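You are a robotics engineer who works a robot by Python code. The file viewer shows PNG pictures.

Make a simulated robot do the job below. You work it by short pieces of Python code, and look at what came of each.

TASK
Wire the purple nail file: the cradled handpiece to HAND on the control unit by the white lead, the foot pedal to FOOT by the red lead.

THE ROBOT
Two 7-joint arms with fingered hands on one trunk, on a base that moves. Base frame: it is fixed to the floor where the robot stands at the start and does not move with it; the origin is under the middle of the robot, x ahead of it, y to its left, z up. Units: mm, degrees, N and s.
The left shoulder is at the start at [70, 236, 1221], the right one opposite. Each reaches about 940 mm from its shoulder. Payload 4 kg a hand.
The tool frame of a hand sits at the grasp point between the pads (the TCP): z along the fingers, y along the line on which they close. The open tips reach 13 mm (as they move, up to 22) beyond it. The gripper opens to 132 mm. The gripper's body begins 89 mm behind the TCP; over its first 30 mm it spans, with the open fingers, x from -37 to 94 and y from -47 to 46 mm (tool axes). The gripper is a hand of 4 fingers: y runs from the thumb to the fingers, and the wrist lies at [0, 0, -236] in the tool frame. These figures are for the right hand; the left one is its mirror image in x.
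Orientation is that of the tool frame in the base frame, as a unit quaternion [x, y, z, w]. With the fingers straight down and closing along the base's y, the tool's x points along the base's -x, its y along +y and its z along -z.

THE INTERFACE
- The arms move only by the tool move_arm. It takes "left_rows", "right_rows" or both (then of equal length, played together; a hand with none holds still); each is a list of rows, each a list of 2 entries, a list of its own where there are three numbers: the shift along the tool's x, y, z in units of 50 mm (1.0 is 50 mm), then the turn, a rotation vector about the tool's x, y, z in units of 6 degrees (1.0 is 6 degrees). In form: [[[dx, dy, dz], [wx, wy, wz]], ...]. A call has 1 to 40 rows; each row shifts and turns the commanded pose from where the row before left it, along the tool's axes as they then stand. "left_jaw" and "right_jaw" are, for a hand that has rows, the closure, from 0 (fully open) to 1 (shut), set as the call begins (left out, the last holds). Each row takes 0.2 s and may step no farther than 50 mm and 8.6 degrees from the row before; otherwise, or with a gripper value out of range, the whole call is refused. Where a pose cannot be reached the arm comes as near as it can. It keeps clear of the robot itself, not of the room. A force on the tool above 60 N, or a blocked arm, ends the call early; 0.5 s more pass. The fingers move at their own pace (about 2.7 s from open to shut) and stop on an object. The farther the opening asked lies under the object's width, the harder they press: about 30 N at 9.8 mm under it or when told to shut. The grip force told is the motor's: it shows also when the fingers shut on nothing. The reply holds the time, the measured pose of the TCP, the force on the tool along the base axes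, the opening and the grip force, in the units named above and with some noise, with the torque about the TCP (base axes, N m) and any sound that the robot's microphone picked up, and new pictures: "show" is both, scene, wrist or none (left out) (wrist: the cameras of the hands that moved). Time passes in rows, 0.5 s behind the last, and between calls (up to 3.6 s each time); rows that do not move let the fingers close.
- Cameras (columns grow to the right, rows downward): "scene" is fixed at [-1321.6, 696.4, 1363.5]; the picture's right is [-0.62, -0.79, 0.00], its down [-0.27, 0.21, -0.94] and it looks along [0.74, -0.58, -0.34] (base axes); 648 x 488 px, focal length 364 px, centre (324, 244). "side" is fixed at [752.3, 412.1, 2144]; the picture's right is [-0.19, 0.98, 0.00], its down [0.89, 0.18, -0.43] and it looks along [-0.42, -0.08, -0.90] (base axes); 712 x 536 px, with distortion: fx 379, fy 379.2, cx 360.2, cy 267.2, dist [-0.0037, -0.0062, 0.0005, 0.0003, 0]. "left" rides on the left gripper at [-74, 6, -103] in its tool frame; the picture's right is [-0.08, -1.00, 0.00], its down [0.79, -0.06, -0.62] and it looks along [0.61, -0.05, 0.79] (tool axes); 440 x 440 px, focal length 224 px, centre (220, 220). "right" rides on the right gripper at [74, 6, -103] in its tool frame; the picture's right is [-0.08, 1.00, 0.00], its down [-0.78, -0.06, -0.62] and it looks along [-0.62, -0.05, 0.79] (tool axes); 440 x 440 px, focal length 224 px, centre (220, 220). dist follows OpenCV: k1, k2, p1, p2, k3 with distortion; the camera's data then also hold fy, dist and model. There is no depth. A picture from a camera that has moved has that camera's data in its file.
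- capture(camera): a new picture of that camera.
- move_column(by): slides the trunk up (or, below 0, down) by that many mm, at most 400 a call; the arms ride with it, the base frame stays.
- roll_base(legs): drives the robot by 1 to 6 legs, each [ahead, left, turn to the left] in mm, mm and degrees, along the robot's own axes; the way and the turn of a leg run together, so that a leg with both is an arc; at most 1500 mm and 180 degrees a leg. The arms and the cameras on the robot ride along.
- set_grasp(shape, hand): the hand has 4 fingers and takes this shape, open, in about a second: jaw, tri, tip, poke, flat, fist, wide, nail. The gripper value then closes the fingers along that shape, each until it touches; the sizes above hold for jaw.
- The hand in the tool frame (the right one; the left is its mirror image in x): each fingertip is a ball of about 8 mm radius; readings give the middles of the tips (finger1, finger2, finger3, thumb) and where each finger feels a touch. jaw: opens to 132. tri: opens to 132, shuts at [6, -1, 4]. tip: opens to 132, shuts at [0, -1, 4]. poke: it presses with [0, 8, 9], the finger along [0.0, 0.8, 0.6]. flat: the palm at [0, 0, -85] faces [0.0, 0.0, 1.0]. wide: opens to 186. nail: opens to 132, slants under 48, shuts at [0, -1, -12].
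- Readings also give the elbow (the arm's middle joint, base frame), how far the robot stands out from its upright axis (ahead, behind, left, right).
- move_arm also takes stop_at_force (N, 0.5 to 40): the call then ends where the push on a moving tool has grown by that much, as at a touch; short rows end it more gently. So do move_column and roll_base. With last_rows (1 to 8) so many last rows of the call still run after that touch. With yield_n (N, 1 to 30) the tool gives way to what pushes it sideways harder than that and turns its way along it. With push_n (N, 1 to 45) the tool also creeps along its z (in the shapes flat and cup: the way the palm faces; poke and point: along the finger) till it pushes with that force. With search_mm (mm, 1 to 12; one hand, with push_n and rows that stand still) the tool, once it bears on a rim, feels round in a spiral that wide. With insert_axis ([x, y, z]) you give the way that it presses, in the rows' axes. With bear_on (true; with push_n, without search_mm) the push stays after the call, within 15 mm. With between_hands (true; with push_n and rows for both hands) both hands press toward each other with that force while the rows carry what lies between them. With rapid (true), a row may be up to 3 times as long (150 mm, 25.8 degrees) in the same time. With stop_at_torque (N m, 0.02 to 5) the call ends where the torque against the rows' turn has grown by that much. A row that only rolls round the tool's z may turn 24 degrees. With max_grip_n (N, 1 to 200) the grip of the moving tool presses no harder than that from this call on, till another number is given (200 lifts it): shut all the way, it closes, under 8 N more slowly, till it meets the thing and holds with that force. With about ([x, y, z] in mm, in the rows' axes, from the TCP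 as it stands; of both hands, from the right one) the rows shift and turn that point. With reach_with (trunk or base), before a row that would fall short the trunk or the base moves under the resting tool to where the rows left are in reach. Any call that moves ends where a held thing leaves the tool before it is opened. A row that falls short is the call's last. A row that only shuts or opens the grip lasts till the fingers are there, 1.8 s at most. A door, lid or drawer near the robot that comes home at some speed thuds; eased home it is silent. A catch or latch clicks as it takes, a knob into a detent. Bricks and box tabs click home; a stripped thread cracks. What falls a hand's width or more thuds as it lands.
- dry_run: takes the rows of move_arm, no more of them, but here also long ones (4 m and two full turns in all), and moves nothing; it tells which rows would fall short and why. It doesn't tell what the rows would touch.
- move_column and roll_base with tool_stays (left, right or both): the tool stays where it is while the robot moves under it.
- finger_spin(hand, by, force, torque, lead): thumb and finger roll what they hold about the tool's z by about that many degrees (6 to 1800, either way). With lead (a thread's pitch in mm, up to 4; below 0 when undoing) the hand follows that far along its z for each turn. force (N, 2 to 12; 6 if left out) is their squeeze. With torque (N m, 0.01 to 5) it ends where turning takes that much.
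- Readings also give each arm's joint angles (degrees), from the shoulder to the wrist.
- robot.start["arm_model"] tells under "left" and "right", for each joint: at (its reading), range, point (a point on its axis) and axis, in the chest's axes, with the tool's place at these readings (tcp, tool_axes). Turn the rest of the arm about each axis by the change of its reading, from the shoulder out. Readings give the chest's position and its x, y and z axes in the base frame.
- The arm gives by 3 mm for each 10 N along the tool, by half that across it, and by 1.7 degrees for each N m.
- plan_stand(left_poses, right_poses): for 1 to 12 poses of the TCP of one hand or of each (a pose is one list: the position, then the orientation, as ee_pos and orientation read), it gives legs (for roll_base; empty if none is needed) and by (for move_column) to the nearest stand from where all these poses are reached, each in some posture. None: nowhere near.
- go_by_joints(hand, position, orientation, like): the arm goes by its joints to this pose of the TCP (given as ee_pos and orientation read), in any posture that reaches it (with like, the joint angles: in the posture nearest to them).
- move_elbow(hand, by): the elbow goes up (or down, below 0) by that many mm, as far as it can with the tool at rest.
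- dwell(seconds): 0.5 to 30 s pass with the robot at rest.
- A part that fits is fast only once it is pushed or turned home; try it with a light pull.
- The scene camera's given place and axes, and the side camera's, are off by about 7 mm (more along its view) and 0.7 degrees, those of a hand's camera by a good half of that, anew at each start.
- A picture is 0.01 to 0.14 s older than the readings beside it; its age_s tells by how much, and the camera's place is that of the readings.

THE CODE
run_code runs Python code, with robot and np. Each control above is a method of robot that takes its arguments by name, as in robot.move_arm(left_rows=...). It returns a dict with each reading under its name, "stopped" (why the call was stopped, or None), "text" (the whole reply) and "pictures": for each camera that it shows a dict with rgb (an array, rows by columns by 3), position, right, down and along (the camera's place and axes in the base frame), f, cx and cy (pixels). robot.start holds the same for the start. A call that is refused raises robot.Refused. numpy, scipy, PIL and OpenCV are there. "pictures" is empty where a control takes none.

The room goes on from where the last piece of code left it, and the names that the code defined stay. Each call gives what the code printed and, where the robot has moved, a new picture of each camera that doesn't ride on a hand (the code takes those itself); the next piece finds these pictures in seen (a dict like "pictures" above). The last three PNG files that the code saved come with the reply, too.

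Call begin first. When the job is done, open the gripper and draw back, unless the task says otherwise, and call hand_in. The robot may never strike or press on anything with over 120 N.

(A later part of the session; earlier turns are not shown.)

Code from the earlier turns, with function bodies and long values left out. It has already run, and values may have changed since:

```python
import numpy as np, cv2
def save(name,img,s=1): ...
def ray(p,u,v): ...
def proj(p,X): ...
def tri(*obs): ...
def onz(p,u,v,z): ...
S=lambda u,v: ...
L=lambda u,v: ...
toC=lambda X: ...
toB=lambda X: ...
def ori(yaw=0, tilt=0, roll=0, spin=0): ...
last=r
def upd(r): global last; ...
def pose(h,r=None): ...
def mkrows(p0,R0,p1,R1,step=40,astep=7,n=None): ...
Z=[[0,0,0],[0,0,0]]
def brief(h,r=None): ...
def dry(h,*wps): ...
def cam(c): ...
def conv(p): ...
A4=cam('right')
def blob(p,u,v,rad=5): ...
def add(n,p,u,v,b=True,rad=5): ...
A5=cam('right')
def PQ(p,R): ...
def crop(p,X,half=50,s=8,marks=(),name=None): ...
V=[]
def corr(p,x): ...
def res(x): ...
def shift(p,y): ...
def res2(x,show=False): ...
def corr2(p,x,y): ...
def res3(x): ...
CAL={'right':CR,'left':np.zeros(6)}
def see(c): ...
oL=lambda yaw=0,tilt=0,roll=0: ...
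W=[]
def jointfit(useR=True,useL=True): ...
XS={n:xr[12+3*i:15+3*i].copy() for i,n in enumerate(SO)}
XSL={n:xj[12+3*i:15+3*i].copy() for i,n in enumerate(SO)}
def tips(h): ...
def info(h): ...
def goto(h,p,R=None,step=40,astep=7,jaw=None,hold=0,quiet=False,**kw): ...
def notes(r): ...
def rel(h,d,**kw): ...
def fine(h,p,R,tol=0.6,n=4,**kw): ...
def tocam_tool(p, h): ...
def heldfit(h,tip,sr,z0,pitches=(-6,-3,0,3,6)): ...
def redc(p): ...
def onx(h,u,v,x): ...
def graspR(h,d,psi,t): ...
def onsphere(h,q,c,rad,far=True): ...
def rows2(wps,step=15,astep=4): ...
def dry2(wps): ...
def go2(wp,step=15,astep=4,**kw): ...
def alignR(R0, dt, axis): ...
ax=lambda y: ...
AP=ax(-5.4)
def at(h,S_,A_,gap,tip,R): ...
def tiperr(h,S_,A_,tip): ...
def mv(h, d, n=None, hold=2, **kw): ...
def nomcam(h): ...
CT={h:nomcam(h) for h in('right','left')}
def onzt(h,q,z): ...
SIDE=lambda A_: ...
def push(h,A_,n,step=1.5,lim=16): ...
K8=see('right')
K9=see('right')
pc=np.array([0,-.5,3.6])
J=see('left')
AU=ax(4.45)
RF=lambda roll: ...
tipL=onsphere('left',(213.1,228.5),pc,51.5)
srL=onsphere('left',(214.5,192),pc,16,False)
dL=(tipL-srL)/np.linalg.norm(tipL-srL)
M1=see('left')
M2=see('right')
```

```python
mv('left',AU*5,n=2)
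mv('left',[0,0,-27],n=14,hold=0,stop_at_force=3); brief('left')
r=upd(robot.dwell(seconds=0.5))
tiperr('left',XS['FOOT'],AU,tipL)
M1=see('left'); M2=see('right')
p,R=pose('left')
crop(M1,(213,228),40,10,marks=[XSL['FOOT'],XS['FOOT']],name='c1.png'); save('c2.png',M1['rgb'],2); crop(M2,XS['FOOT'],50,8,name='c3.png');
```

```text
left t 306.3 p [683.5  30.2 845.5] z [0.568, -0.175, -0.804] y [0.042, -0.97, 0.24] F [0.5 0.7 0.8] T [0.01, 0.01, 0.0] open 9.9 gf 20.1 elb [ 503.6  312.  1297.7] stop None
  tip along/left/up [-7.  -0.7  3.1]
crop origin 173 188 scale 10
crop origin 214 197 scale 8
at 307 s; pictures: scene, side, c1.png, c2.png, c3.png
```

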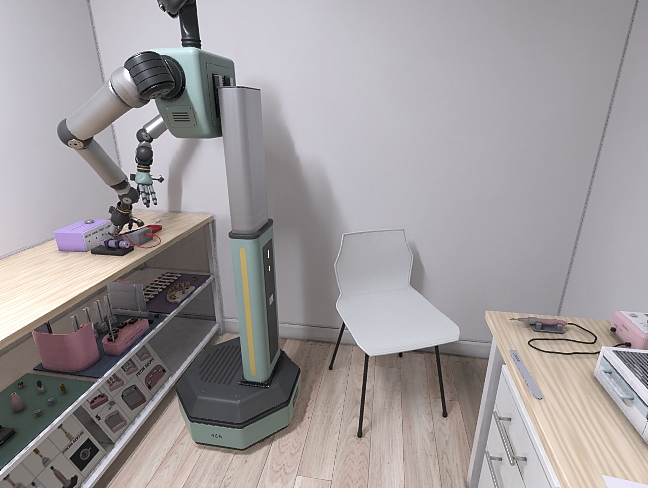

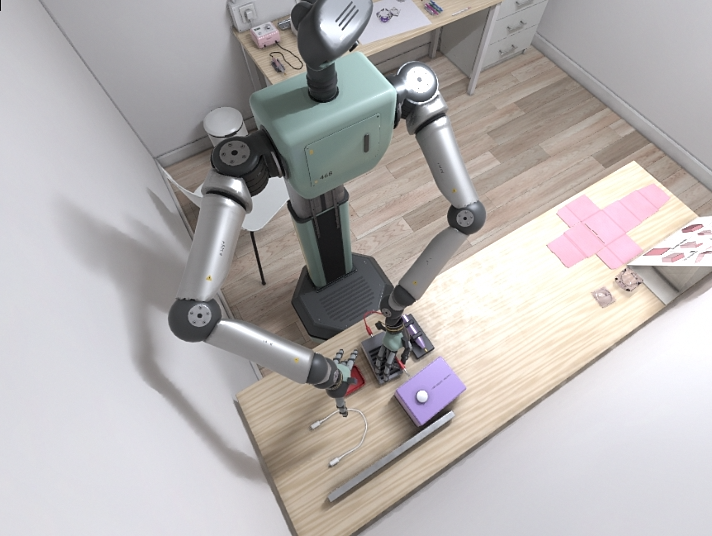

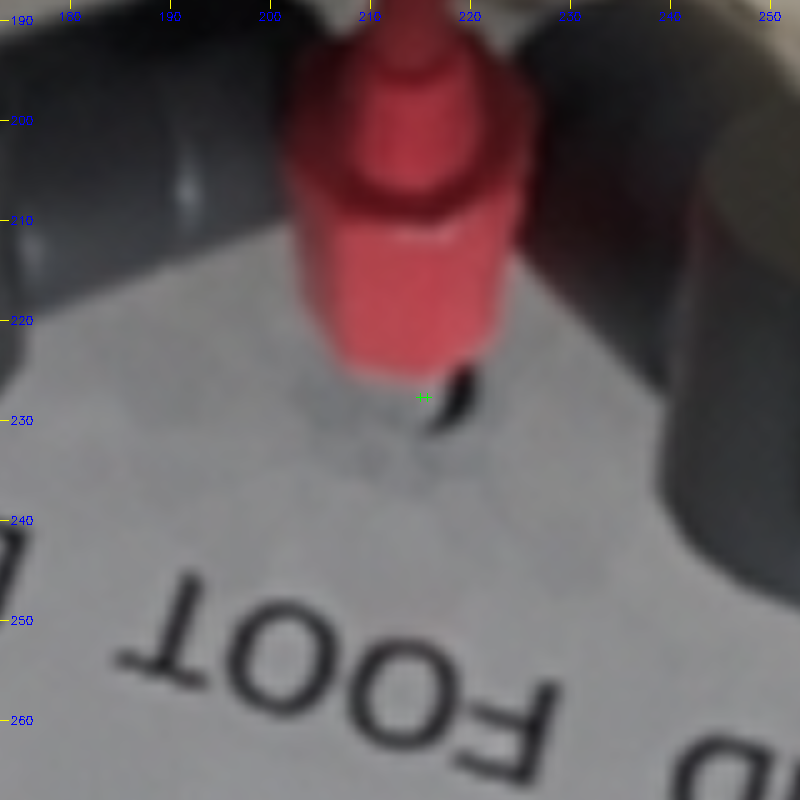

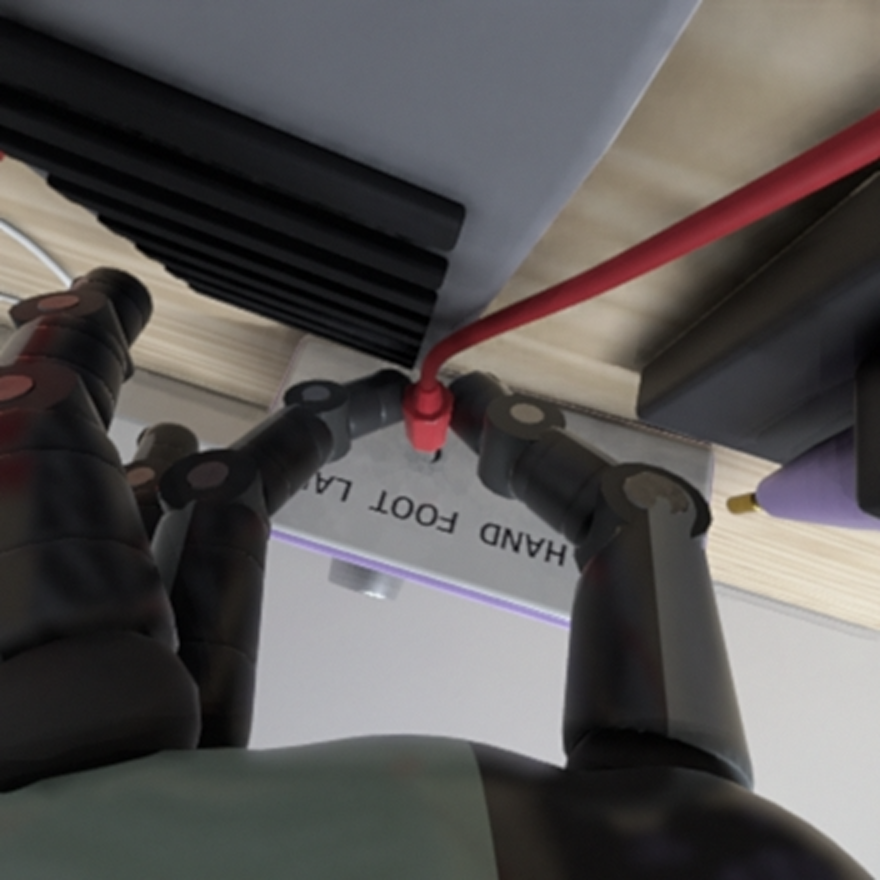

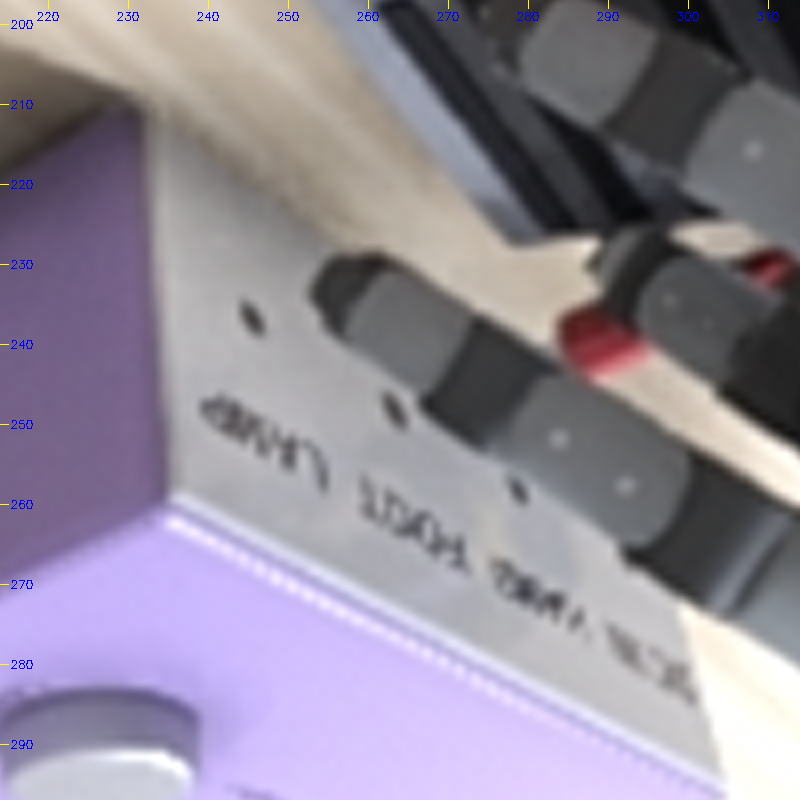

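```python
def sockshift(h,px,tip,dt,gap,A_):
    o,dd=ray(CT[h],*px); c=tip+dt*gap; Sx=o+dd*((c-o)@dt)/(dd@dt); _,R=pose(h); e=R@(Sx-c)
    print('  axis pixel',proj(CT[h],c),'shift left/up',round(e@SIDE(A_),1),round(e[2],1)); return e
e=sockshift('left',(216.3,227.2),tipL,dL,7.5,AU)
mv('left',e,n=3); brief('left'); M3=see('left')
mv('left',AU*18,n=18,hold=0,stop_at_force=2.5); brief('left'); tiperr('left',XS['FOOT'],AU,tipL); M4=see('left')
save('c1.png',np.hstack([crop(M3,(213,225),25,11),crop(M4,(213,225),25,11)]))
```

```text
axis pixel [213. 231.] shift left/up 1.7 -3.8
left t 307.9 p [683.9  30.8 844.7] z [0.57, -0.176, -0.803] y [0.043, -0.969, 0.243] F [-0.7 -0.6  4.5] T [-0.02, -0.04, 0.02] open 9.9 gf 19.7 elb [ 506.5  311.7 1296.8] stop None
left t 310.5 p [690.1  31.8 841.5] z [0.567, -0.174, -0.805] y [0.045, -0.97, 0.24] F [-0.4  0.1  0.7] T [-0.02, 0.02, 0.0] open 9.9 gf 20.5 elb [ 501.4  313.3 1295.8] stop stopped in row 10 (left hand): the force on the tool changed by as much as was asked; the commanded pose now lies on the row's line, as far along as the tool got
  tip along/left/up [-0.2  0.7 -1. ]
crop origin 188 200 scale 11
crop origin 188 200 scale 11
at 310 s; pictures: scene, side, c1.png
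```

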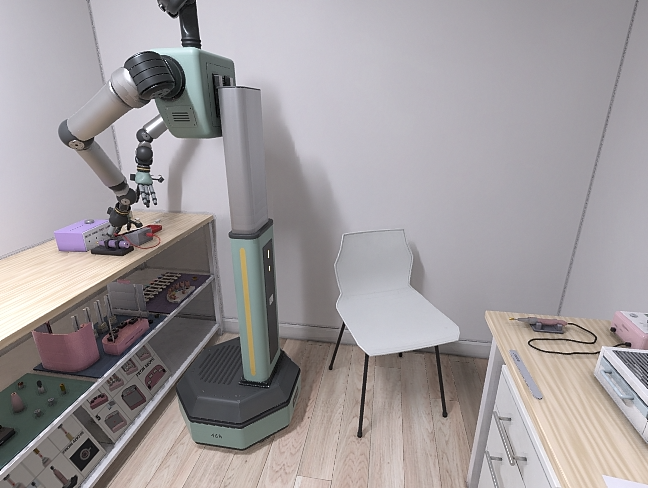

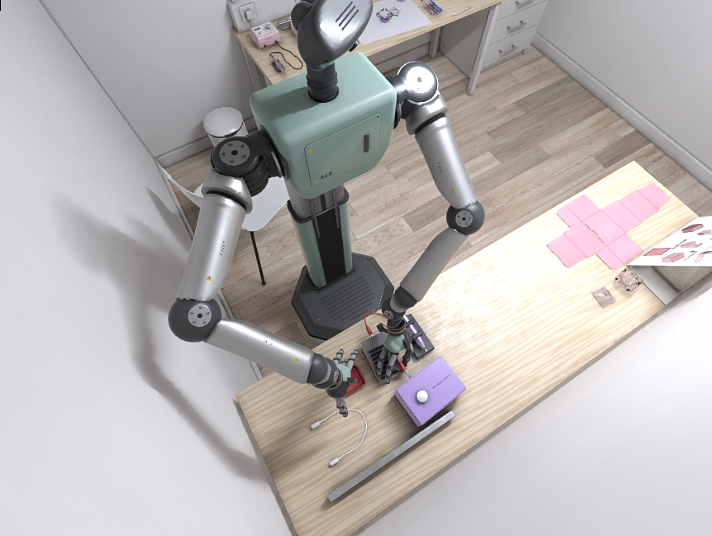

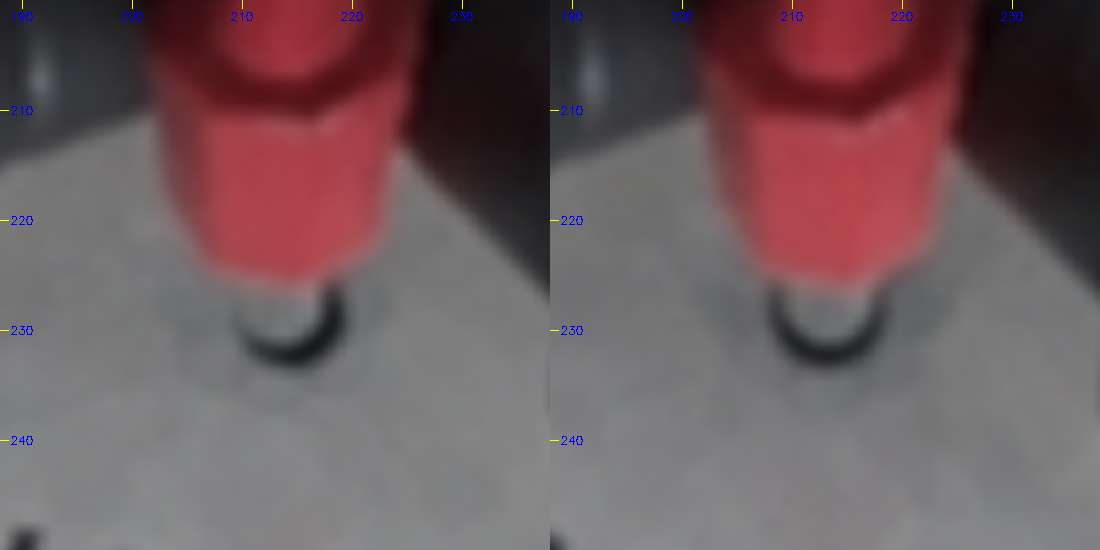

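```python
mv('left',AU*20,n=20,hold=0,stop_at_force=3); brief('left'); tiperr('left',XS['FOOT'],AU,tipL); info('left'); M4=see('left'); M5=see('right')
crop(M4,(213,225),40,10,name='c1.png'); crop(M5,XS['FOOT'],50,8,name='c3.png');
```

```text
left t 314.4 p [704.1  32.9 841.8] z [0.567, -0.173, -0.805] y [0.046, -0.969, 0.241] F [ 1.   1.4 -0.7] T [-0.03, -0.01, 0.03] open 9.8 gf 19.6 elb [ 501.3  309.4 1292.6] stop stopped in row 17 (left hand): the force on the tool changed by as much as was asked; the commanded pose now lies on the row's line, as far along as the tool got
  tip along/left/up [13.9  0.8 -0.7]
  tips [[-22.8, 76.7, 3.3], [0.6, 10.4, 4.8], [23.2, 77.1, 2.9], [-0.3, -13.8, 3.3]] touch [None, [0.2, 6.4, 4.1], None, [1.2, -7.5, 1.5]] []
crop origin 173 185 scale 10
crop origin 214 197 scale 8
at 314 s; pictures: scene, side, c1.png, c3.png
```

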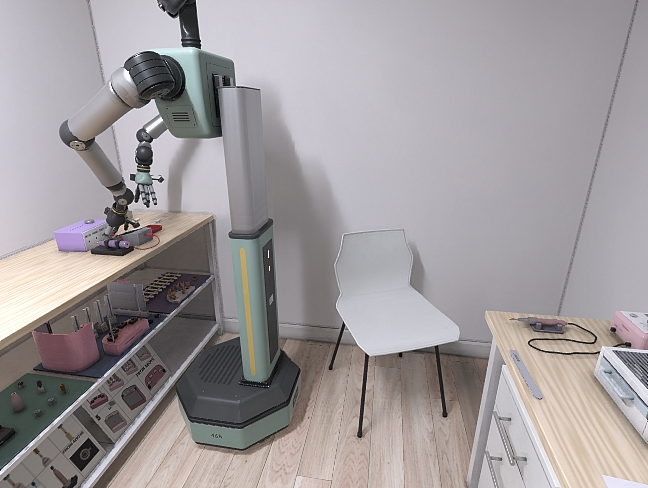

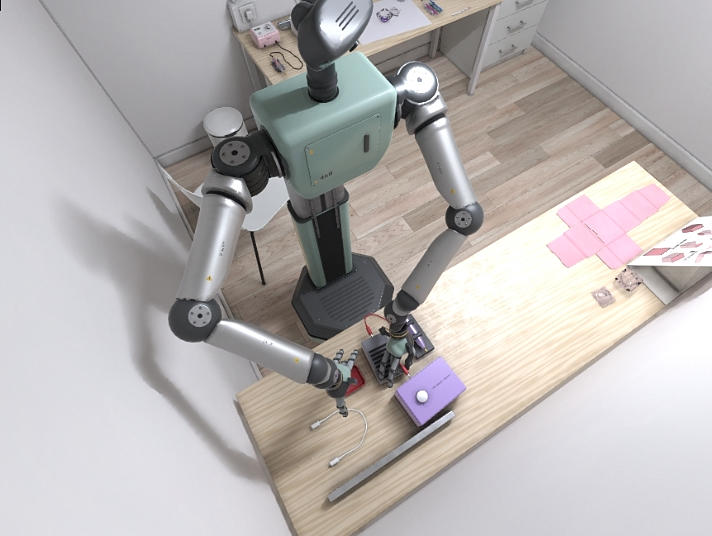

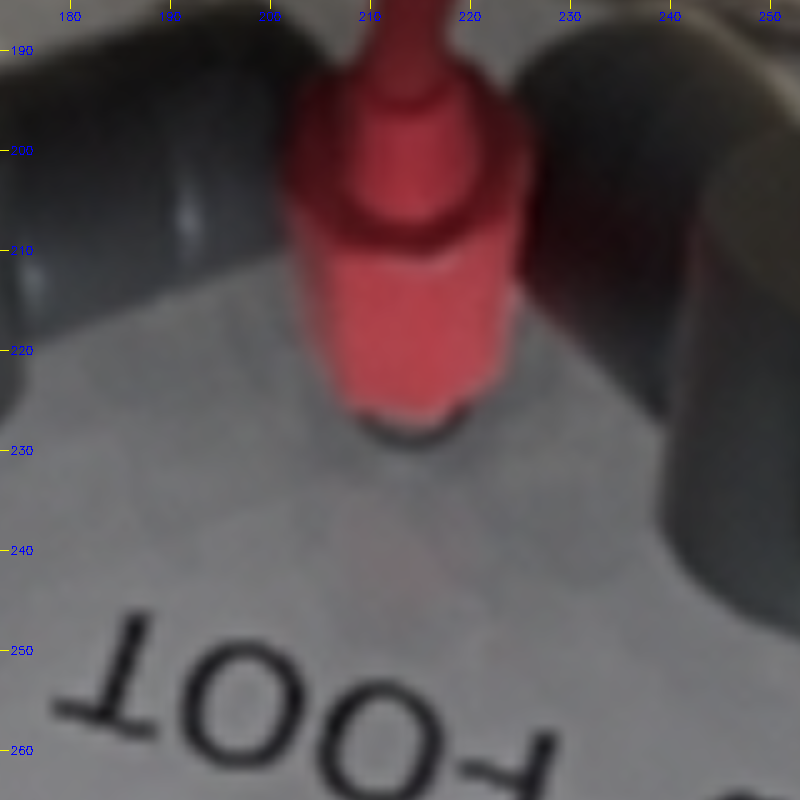

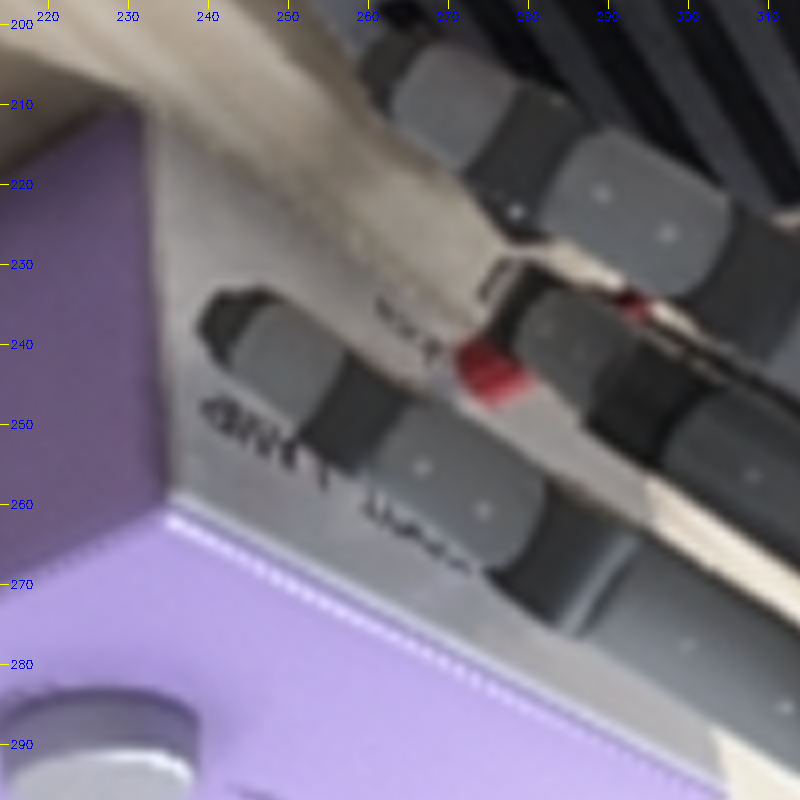

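```python
def rollby(h,dt,pc_,deg,n=3):
    rows=[[[0,0,0],list(map(float,dt*deg/n/6))]]*n+[Z]*2
    r=upd(robot.move_arm(**{h+'_rows':rows},about=list(map(float,pc_)))); notes(r); brief(h)
rollby('left',dL,pc,3)
push('left',AU,8,step=1.5,lim=14)
tiperr('left',XS['FOOT'],AU,tipL); M4=see('left'); M6=see('right')
crop(M4,(213,225),40,10,name='c1.png'); save('c3.png',np.hstack([crop(M5,XS['FOOT'],50,6),crop(M6,XS['FOOT'],50,6)]))
```

```text
left t 315.5 p [703.9  33.  841.6] z [0.567, -0.129, -0.813] y [0.043, -0.982, 0.186] F [-0.6  0.3  0.9] T [-0.0, 0.03, 0.0] open 9.8 gf 20.1 elb [ 500.4  298.1 1292.2] stop None
0 s 704.5 F along/left/up [-1.5  0.7  1.1] gf 19.5 touch [[-0.1, 5.4, 4.4], [1.2, -6.5, 2.4]] None
1 s 704.9 F along/left/up [-3.4  0.7 -1.1] gf 19.8 touch [[-0.5, 5.7, 4.0], [1.2, -6.5, 2.3]] None
2 s 706.2 F along/left/up [-3.4  1.4 -1.9] gf 20.2 touch [[-0.1, 6.5, 4.0], [2.0, -7.1, 2.3]] None
3 s 708.1 F along/left/up [-3.7  2.2 -0.2] gf 20.1 touch [[-0.2, 6.1, 3.4], [1.0, -7.2, 2.3]] None
4 s 710.6 F along/left/up [-5.3  2.6 -0.7] gf 20.4 touch [[-0.6, 5.6, 4.0], [0.2, -7.0, 2.2]] None
5 s 710.9 F along/left/up [-5.2  2.1 -0.6] gf 19.5 touch [[0.1, 5.3, 3.7], [0.8, -6.4, 1.4]] None
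6 s 711.0 F along/left/up [-6.2  1.8 -0.9] gf 20.0 touch [[0.0, 5.5, 4.0], [1.3, -6.8, 1.5]] None
7 s 711.7 F along/left/up [-7.3  1.2 -1.8] gf 20.1 touch [[-0.2, 5.5, 3.8], [0.7, -6.7, 1.3]] None
  tip along/left/up [21.   0.5 -2.9]
crop origin 173 185 scale 10
crop origin 214 197 scale 6
crop origin 213 197 scale 6
at 323 s; pictures: scene, side, c1.png, c3.png
```

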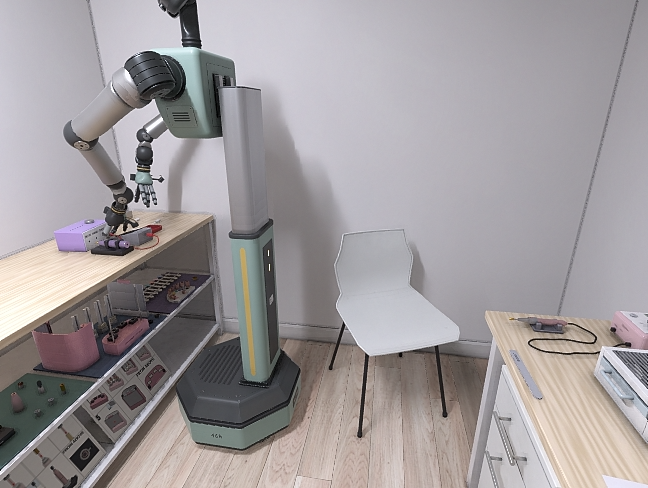

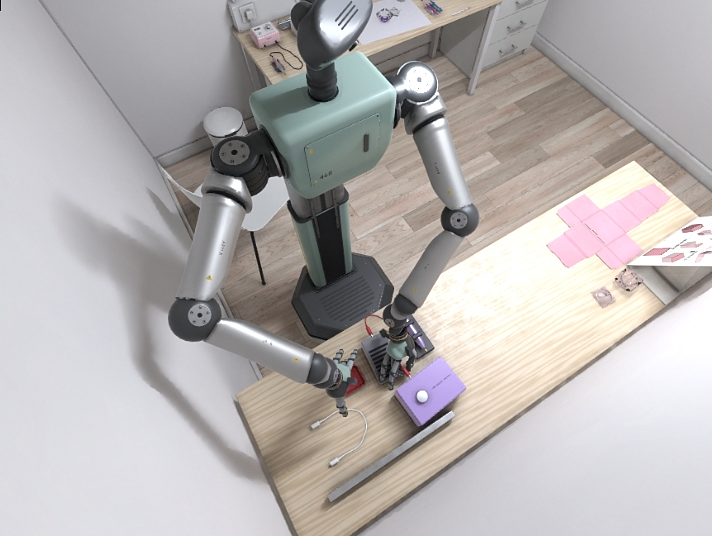

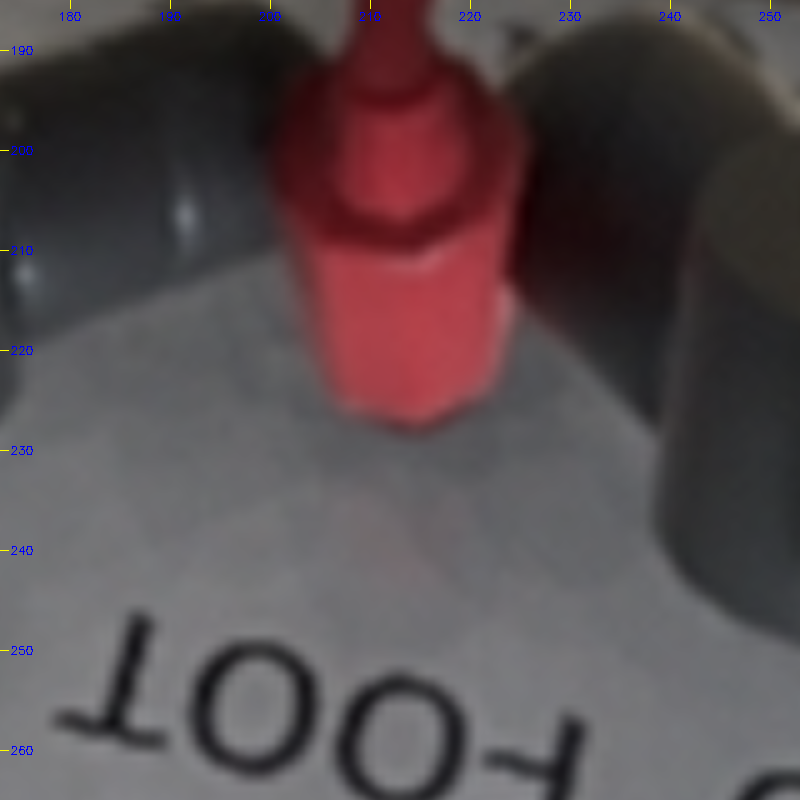

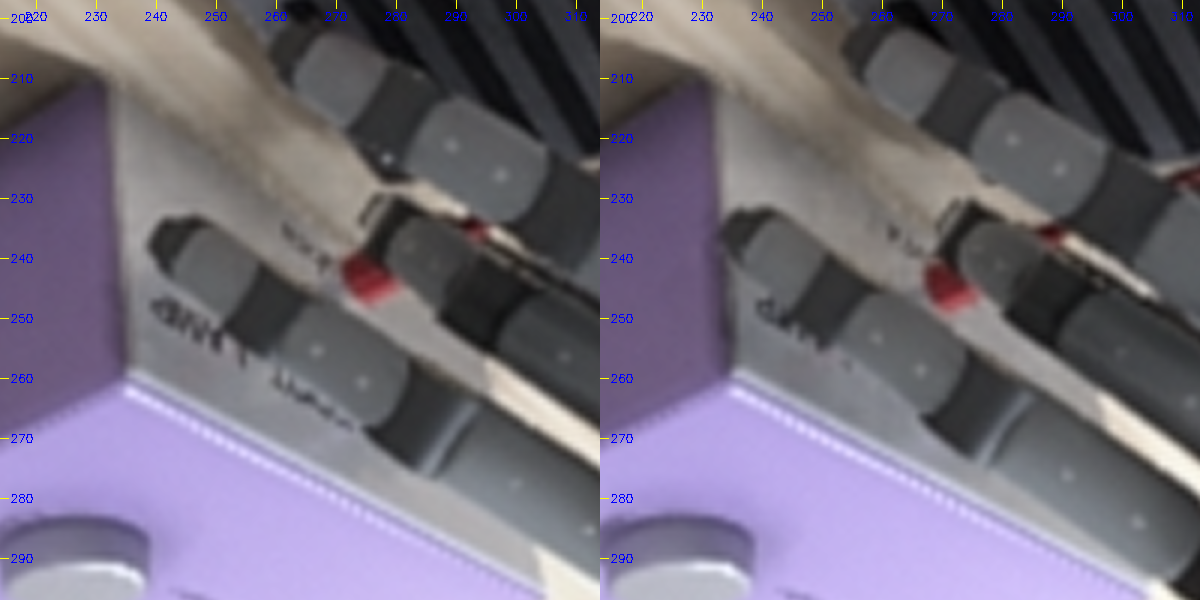

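```python
mv('left',0.8*SIDE(AU),n=1)
rollby('left',dL,pc,3)
push('left',AU,7,step=1.5,lim=17)
tiperr('left',XS['FOOT'],AU,tipL); M4=see('left'); M7=see('right')
crop(M4,(213,225),40,10,name='c1.png'); save('c3.png',np.hstack([crop(M6,(263,247),50,6),crop(M7,(263,247),50,6)]))
```

```text
left t 324.8 p [712.2  32.8 839.9] z [0.558, -0.09, -0.825] y [0.045, -0.989, 0.138] F [-7.3  0.7 -1.1] T [-0.04, 0.01, -0.01] open 10.0 gf 19.6 elb [ 500.5  287.8 1290.1] stop None
0 s 713.0 F along/left/up [-8.2  1.3 -0.5] gf 20.5 touch [[0.4, 6.4, 3.5], [1.4, -7.1, 0.9]] None
1 s 712.3 F along/left/up [-9.6  0.7 -0.1] gf 20.4 touch [[-0.2, 5.7, 3.5], [0.8, -6.9, 0.7]] None
2 s 713.0 F along/left/up [-11.1   1.7  -0.3] gf 20.3 touch [[-0.4, 5.8, 4.7], [1.5, -5.9, 1.1]] None
3 s 715.1 F along/left/up [-11.1   1.7  -0.7] gf 19.7 touch [[0.6, 5.7, 3.9], [0.8, -6.5, 0.7]] None
4 s 717.2 F along/left/up [-11.9   0.3  -1.1] gf 20.2 touch [[0.1, 5.9, 4.6], [0.9, -7.4, 0.2]] None
5 s 718.4 F along/left/up [-9.1 -0.1 -0.8] gf 20.1 touch [[-0.4, 6.2, 3.5], [0.5, -5.5, 0.5]] None
6 s 721.0 F along/left/up [-9.6  0.6 -1. ] gf 20.3 touch [[0.3, 5.8, 3.0], [0.4, -7.3, 1.3]] None
  tip along/left/up [30.4 -1.9 -3.6]
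crop origin 173 185 scale 10
crop origin 213 197 scale 6
crop origin 213 197 scale 6
at 331 s; pictures: scene, side, c1.png, c3.png
```

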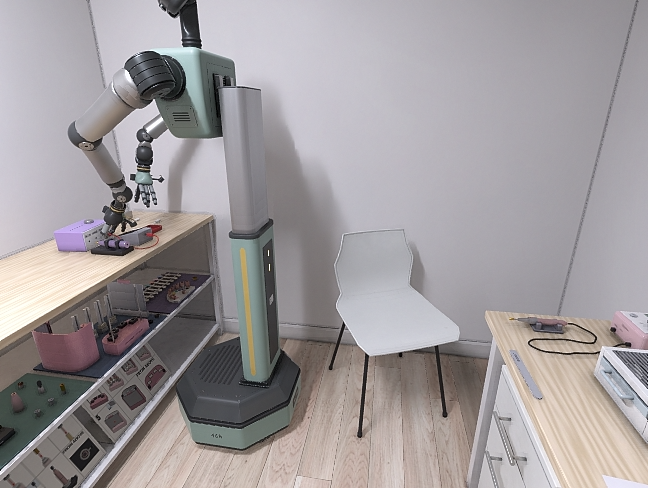

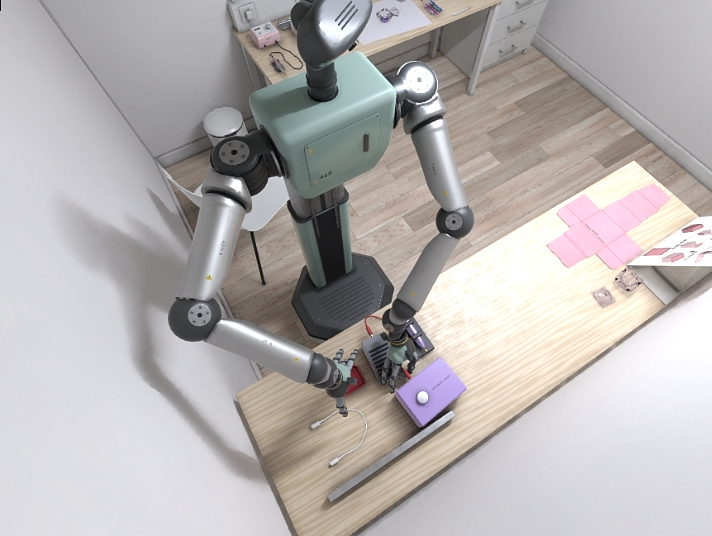

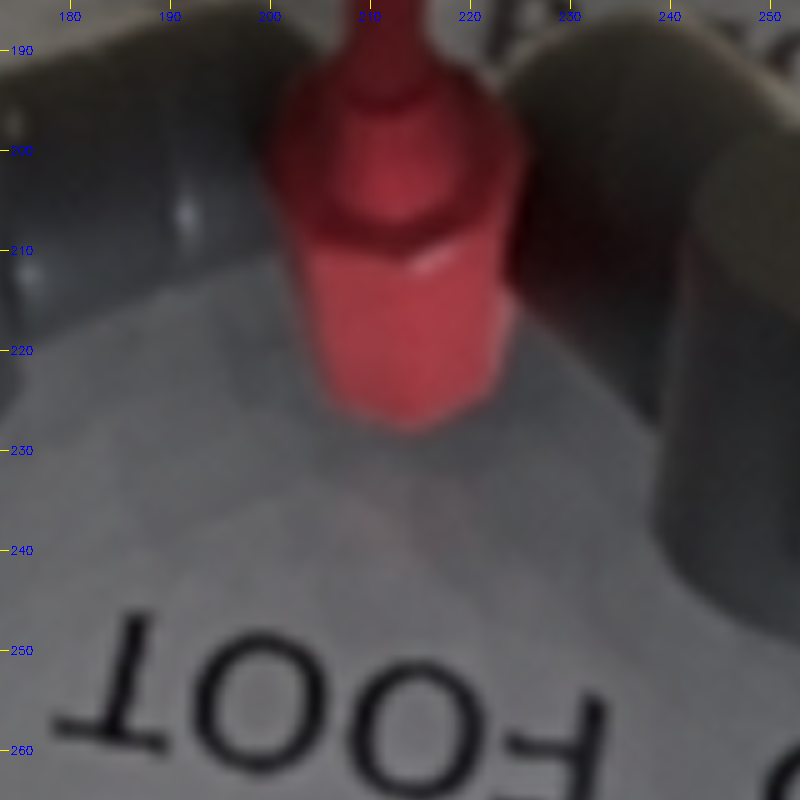

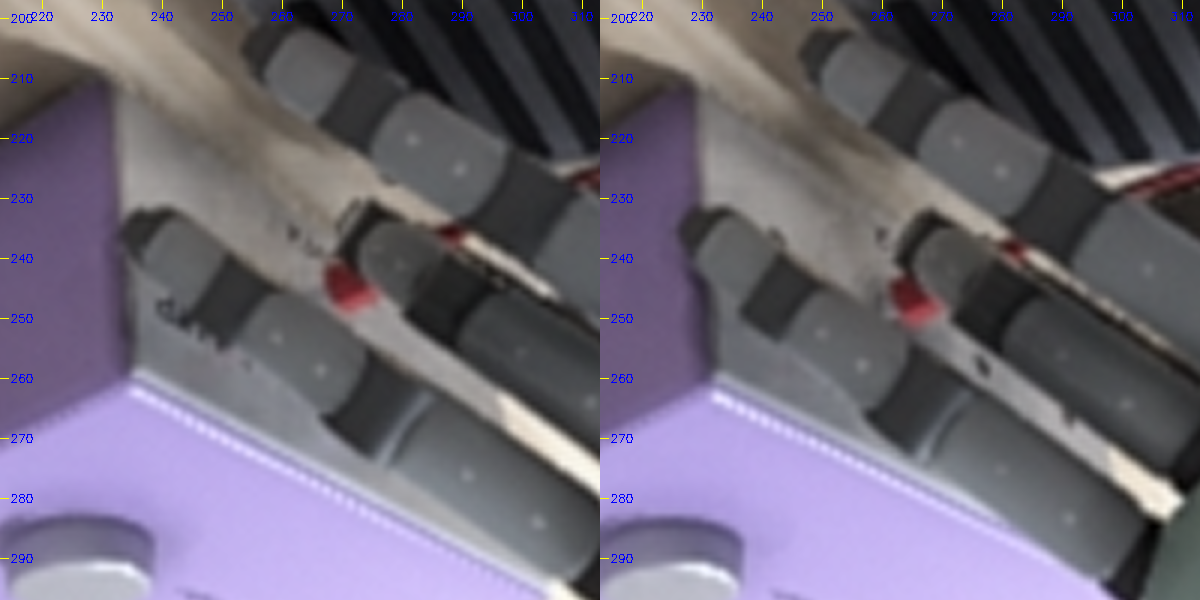

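```python
mv('left',-AU*4.5,n=3); brief('left')
a4=corr(A4,CAL['right']); w3=corr(W[3],CAL['left']); v1=corr(V[1],CAL['right']); v0=corr(V[0],CAL['right'])
print('back corners',onz(a4,166,298,888),onz(a4,313,288.5,888),onz(w3,136,258,888),onz(w3,275,266,888))
print('knob',tri((a4,194,278),(w3,175,242),(v0,219,263),(v1,194,262)))
print('rail base',onz(corr(A5,CAL['right']),283,231,800),onz(corr(A5,CAL['right']),115,241,800))
print('front corners',onz(a4,126.5,234,888),onz(a4,329,212.5,888))
print(last['right_joint angles'])
for tgt,R in [([850,-5,905],ori(30,30)),([850,0,905],ori(45,35)),([790,90,905],ori(45,35)),([860,-5,905],ori(0,35))]:
    dry('right',(np.array(tgt)+[0,-30,60],R),(tgt,R))
```

```text
left t 332.2 p [720.8  31.7 840.9] z [0.561, -0.088, -0.823] y [0.047, -0.989, 0.138] F [-1.7 -0.4 -1.8] T [0.02, -0.02, 0.0] open 9.4 gf 20.4 elb [ 498.9  280.6 1293.5] stop None
back corners [873.2 -26.4 888. ] [864.3 161.4 888. ] [880.3 -31.5 888. ] [864.3 162.7 888. ]
knob (array([817.3,  20.8, 896. ]), [0.6, 2.7, 1.2, 2.0])
rail base [897.5 -23.  800. ] [ 896.2 -309.5  800. ]
front corners [749.8 -33.5 888. ] [737.5 149.5 888. ]
[84.0, 44.9, -120.9, 90.6, -42.8, -2.3, -10.5]
every row is in reach
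right fingertips at the last pose, as now bent (base frame): [[527.0, 576.0, 904.0], [562.0, 594.0, 900.0], [539.0, 614.0, 927.0], [705.0, 548.0, 902.0]]
every row is in reach
right fingertips at the last pose, as now bent (base frame): [[525.0, 552.0, 902.0], [554.0, 579.0, 901.0], [527.0, 590.0, 928.0], [704.0, 572.0, 902.0]]
every row is in reach
right fingertips at the last pose, as now bent (base frame): [[420.0, 578.0, 901.0], [449.0, 606.0, 901.0], [422.0, 616.0, 928.0], [599.0, 598.0, 902.0]]
every row is in reach
right fingertips at the last pose, as now bent (base frame): [[551.0, 634.0, 902.0], [591.0, 633.0, 901.0], [579.0, 660.0, 928.0], [692.0, 521.0, 902.0]]
at 332 s; pictures: scene, side
```

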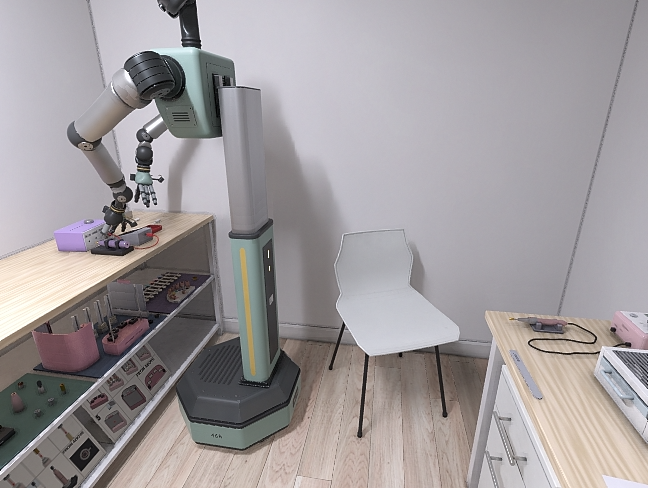

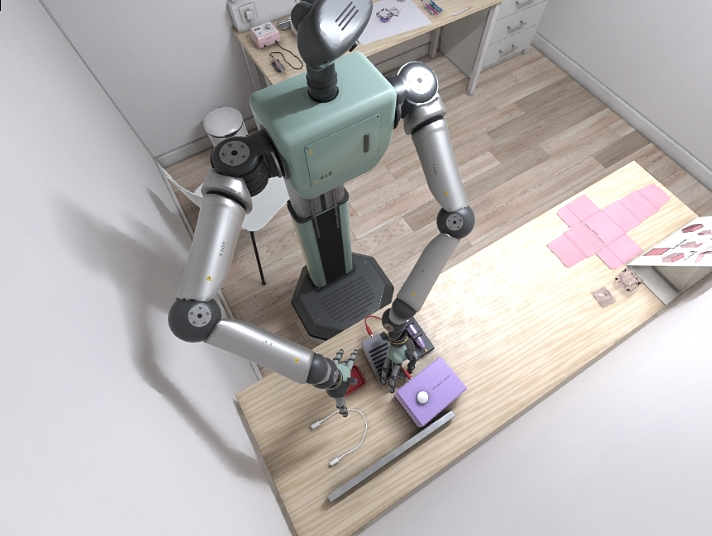

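```python
RB=ori(108,0,-25); print(RB.round(2))
dry('right',([760,-100,1000],ori(80,5,-15)),([800,100,960],RB),([805,100,895],RB))
RB2=ori(-72,0,25)
dry('right',([760,-100,1000],ori(0,20,0)),([800,100,960],RB2),([805,100,895],RB2))
```

```text
[[ 0.3 -0.9  0.4]
 [-0.9 -0.3  0.1]
 [ 0.  -0.4 -0.9]]
every row is in reach
right fingertips at the last pose, as now bent (base frame): [[499.0, 521.0, 863.0], [496.0, 560.0, 859.0], [459.0, 543.0, 862.0], [562.0, 678.0, 924.0]]
every row is in reach
right fingertips at the last pose, as now bent (base frame): [[551.0, 704.0, 949.0], [562.0, 677.0, 922.0], [591.0, 681.0, 949.0], [494.0, 559.0, 859.0]]
at 332 s; pictures: scene, side
```

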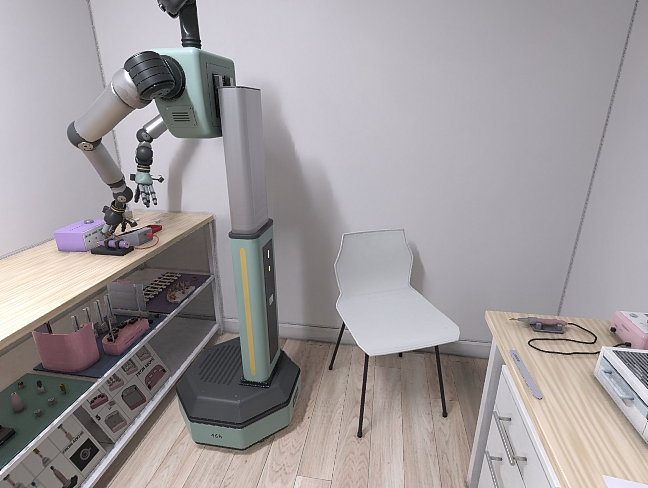

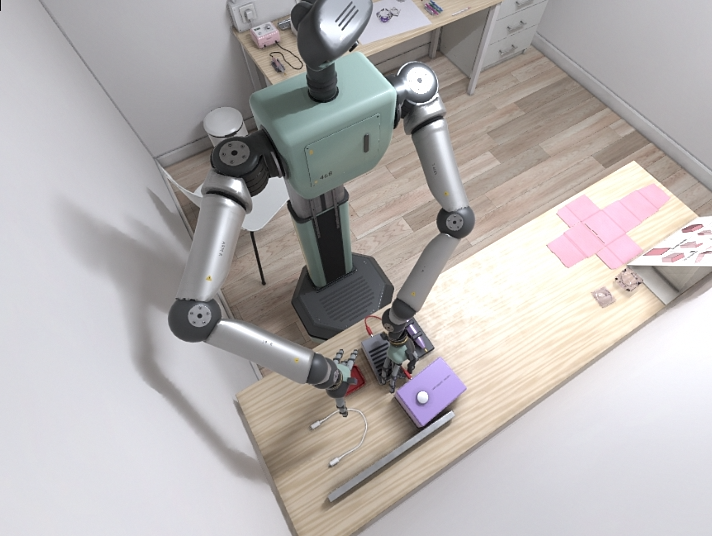

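```python
r=upd(robot.set_grasp(shape='jaw',hand='right'))
goto('right',[740,-110,1000],ori(60,8,-8),step=15,jaw=0.93); print(last['stands out'])
goto('right',[790,0,990],ori(85,3,-18),step=15,astep=4); print(last['stands out'])
goto('right',[810,100,950],RB,step=15,astep=4); print(last['stands out']); brief('left')
goto('right',[812,102,915],RB,step=10,hold=2); print(tips('right'))
N1=see('right'); save('c1.png',N1['rgb'],2)
```

```text
right t 335.2 p [ 741.1 -110.  1000. ] z [0.193, 0.054, -0.98] y [-0.854, 0.5, -0.14] F [ 0.1  0.1 -0.2] T [0.02, -0.01, 0.0] open 24.1 gf 0.0 elb [ 503.5 -305.8 1443.1] stop None
[672.0, 288.0, 301.0, 480.0]
right t 337.5 p [789.2  -0.3 989.9] z [0.31, 0.017, -0.951] y [-0.948, 0.079, -0.308] F [-0.3 -0.2 -0.6] T [-0.03, -0.0, 0.01] open 9.9 gf 0.0 elb [ 540.1 -197.5 1436.9] stop None
[711.0, 288.0, 302.0, 370.0]
right t 339.8 p [810.2 102.6 949.2] z [0.402, 0.136, -0.905] y [-0.862, -0.278, -0.424] F [-1.   0.5  0.5] T [0.03, 0.01, -0.03] open 9.9 gf 0.1 elb [ 535.7 -127.  1390.8] stop None
[726.0, 288.0, 302.0, 308.0]
left t 339.8 p [720.9  32.1 840.8] z [0.56, -0.09, -0.824] y [0.047, -0.989, 0.14] F [-3.9 -2.2 -2.6] T [0.05, 0.04, -0.04] open 9.4 gf 20.3 elb [ 496.7  284.2 1286.4] stop None
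right t 341.4 p [811.6  99.6 914.8] z [0.401, 0.128, -0.907] y [-0.863, -0.28, -0.421] F [-0.3 -0.6 -0.1] T [-0.01, 0.01, -0.02] open 9.9 gf 0.0 elb [ 526.2 -114.8 1363.6] stop None
[[810.5  74.7 905.7]
 [803.8  97.5 906.3]
 [795.7 118.5 904.4]
 [824.9 103.6 917.8]]
at 341 s; pictures: scene, side, c1.png
```

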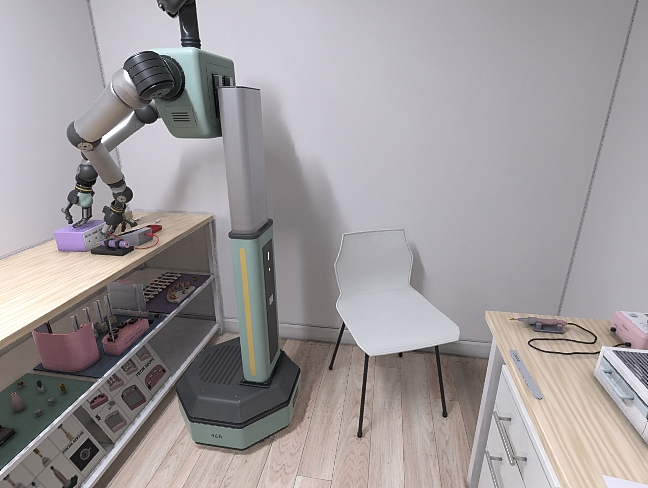

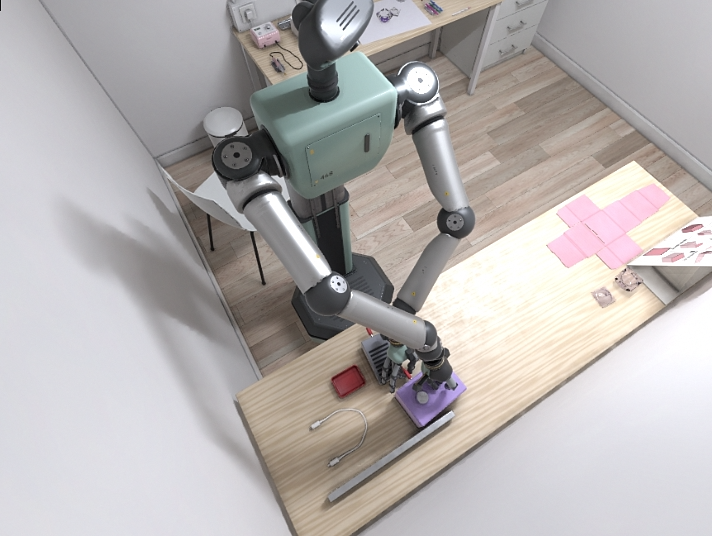

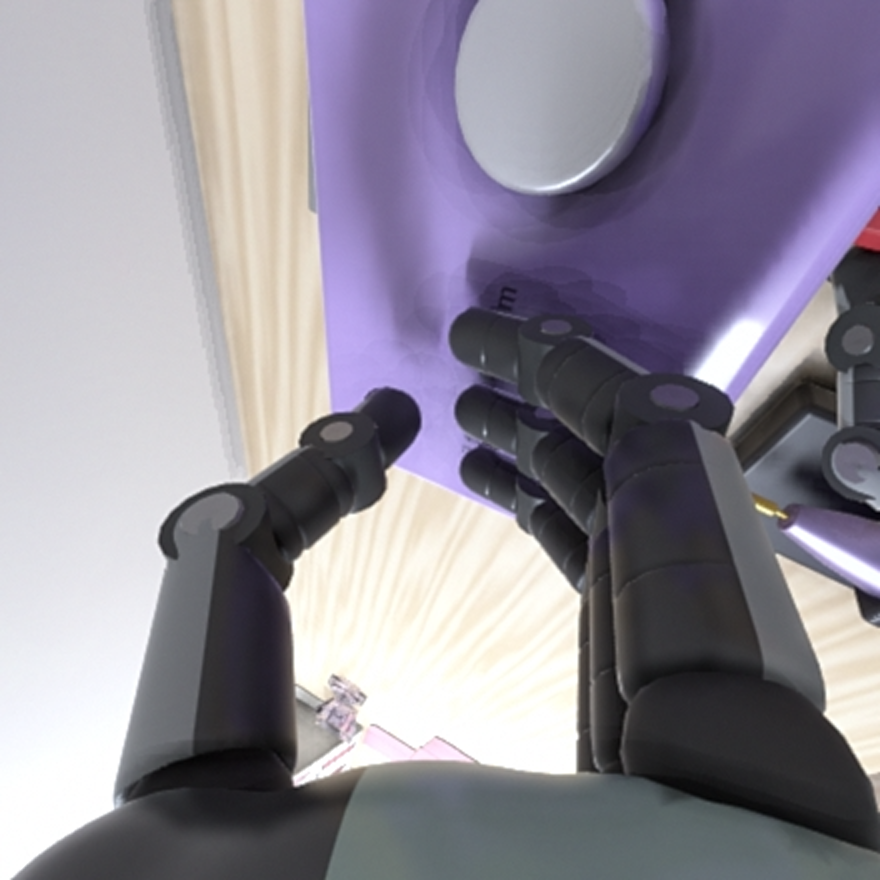

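```python
mv('right',[0,0,-16],n=12,hold=0,stop_at_force=3); brief('right')
def F(h): return toC(last[h+'_wrist_force'])
for i in range(12):
    mv('right',[0,0,-1.5],n=1,hold=2); print(i,'R',F('right'),pose('right')[0],'L',F('left'),last['right_opening'])
    if F('right')[2]>21: break
info('right')
```

```text
right t 343.7 p [811.3 101.2 907.9] z [0.401, 0.128, -0.907] y [-0.863, -0.28, -0.421] F [ 0.5 -0.9  2.1] T [0.01, 0.01, 0.02] open 10.0 gf 0.0 elb [ 525.5 -111.5 1357.9] stop stopped in row 9 (right hand): the force on the tool changed by as much as was asked; the commanded pose now lies on the row's line, as far along as the tool got
0 R [-0.6  0.   3.2] [810.8 101.1 907.5] L [-1.2 -2.  -1.1] 10.0
1 R [-0.8 -0.   7.2] [810.8 101.1 907.7] L [-0.1 -1.7 -1.1] 9.2
2 R [-1.2  0.4  8.3] [809.7  99.4 907.3] L [ 1.1 -1.8 -3. ] 9.2
3 R [-2.4 -1.  12.7] [810.   99.6 907.4] L [ 1.2 -3.3 -2.6] 9.3
4 R [-4.1 -0.6 15.3] [810.   99.6 907.5] L [ 1.3 -0.9 -2.6] 9.5
5 R [-5.3  0.6 19.2] [810.   99.6 907.1] L [ 2.2 -2.5 -3.2] 9.9
6 R [-5.1 -0.2 23. ] [809.9  99.4 907.3] L [ 2.7 -2.2 -3.3] 9.2
  tips [[23.3, 11.7, 4.6], [-0.5, 10.9, 4.3], [-22.7, 12.0, 4.7], [0.3, -13.9, 3.1]] touch [[23.0, 12.8, 12.7], [0.8, 13.9, 12.6], [-22.8, 13.0, 13.4], None] []
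at 349 s; pictures: scene, side
```

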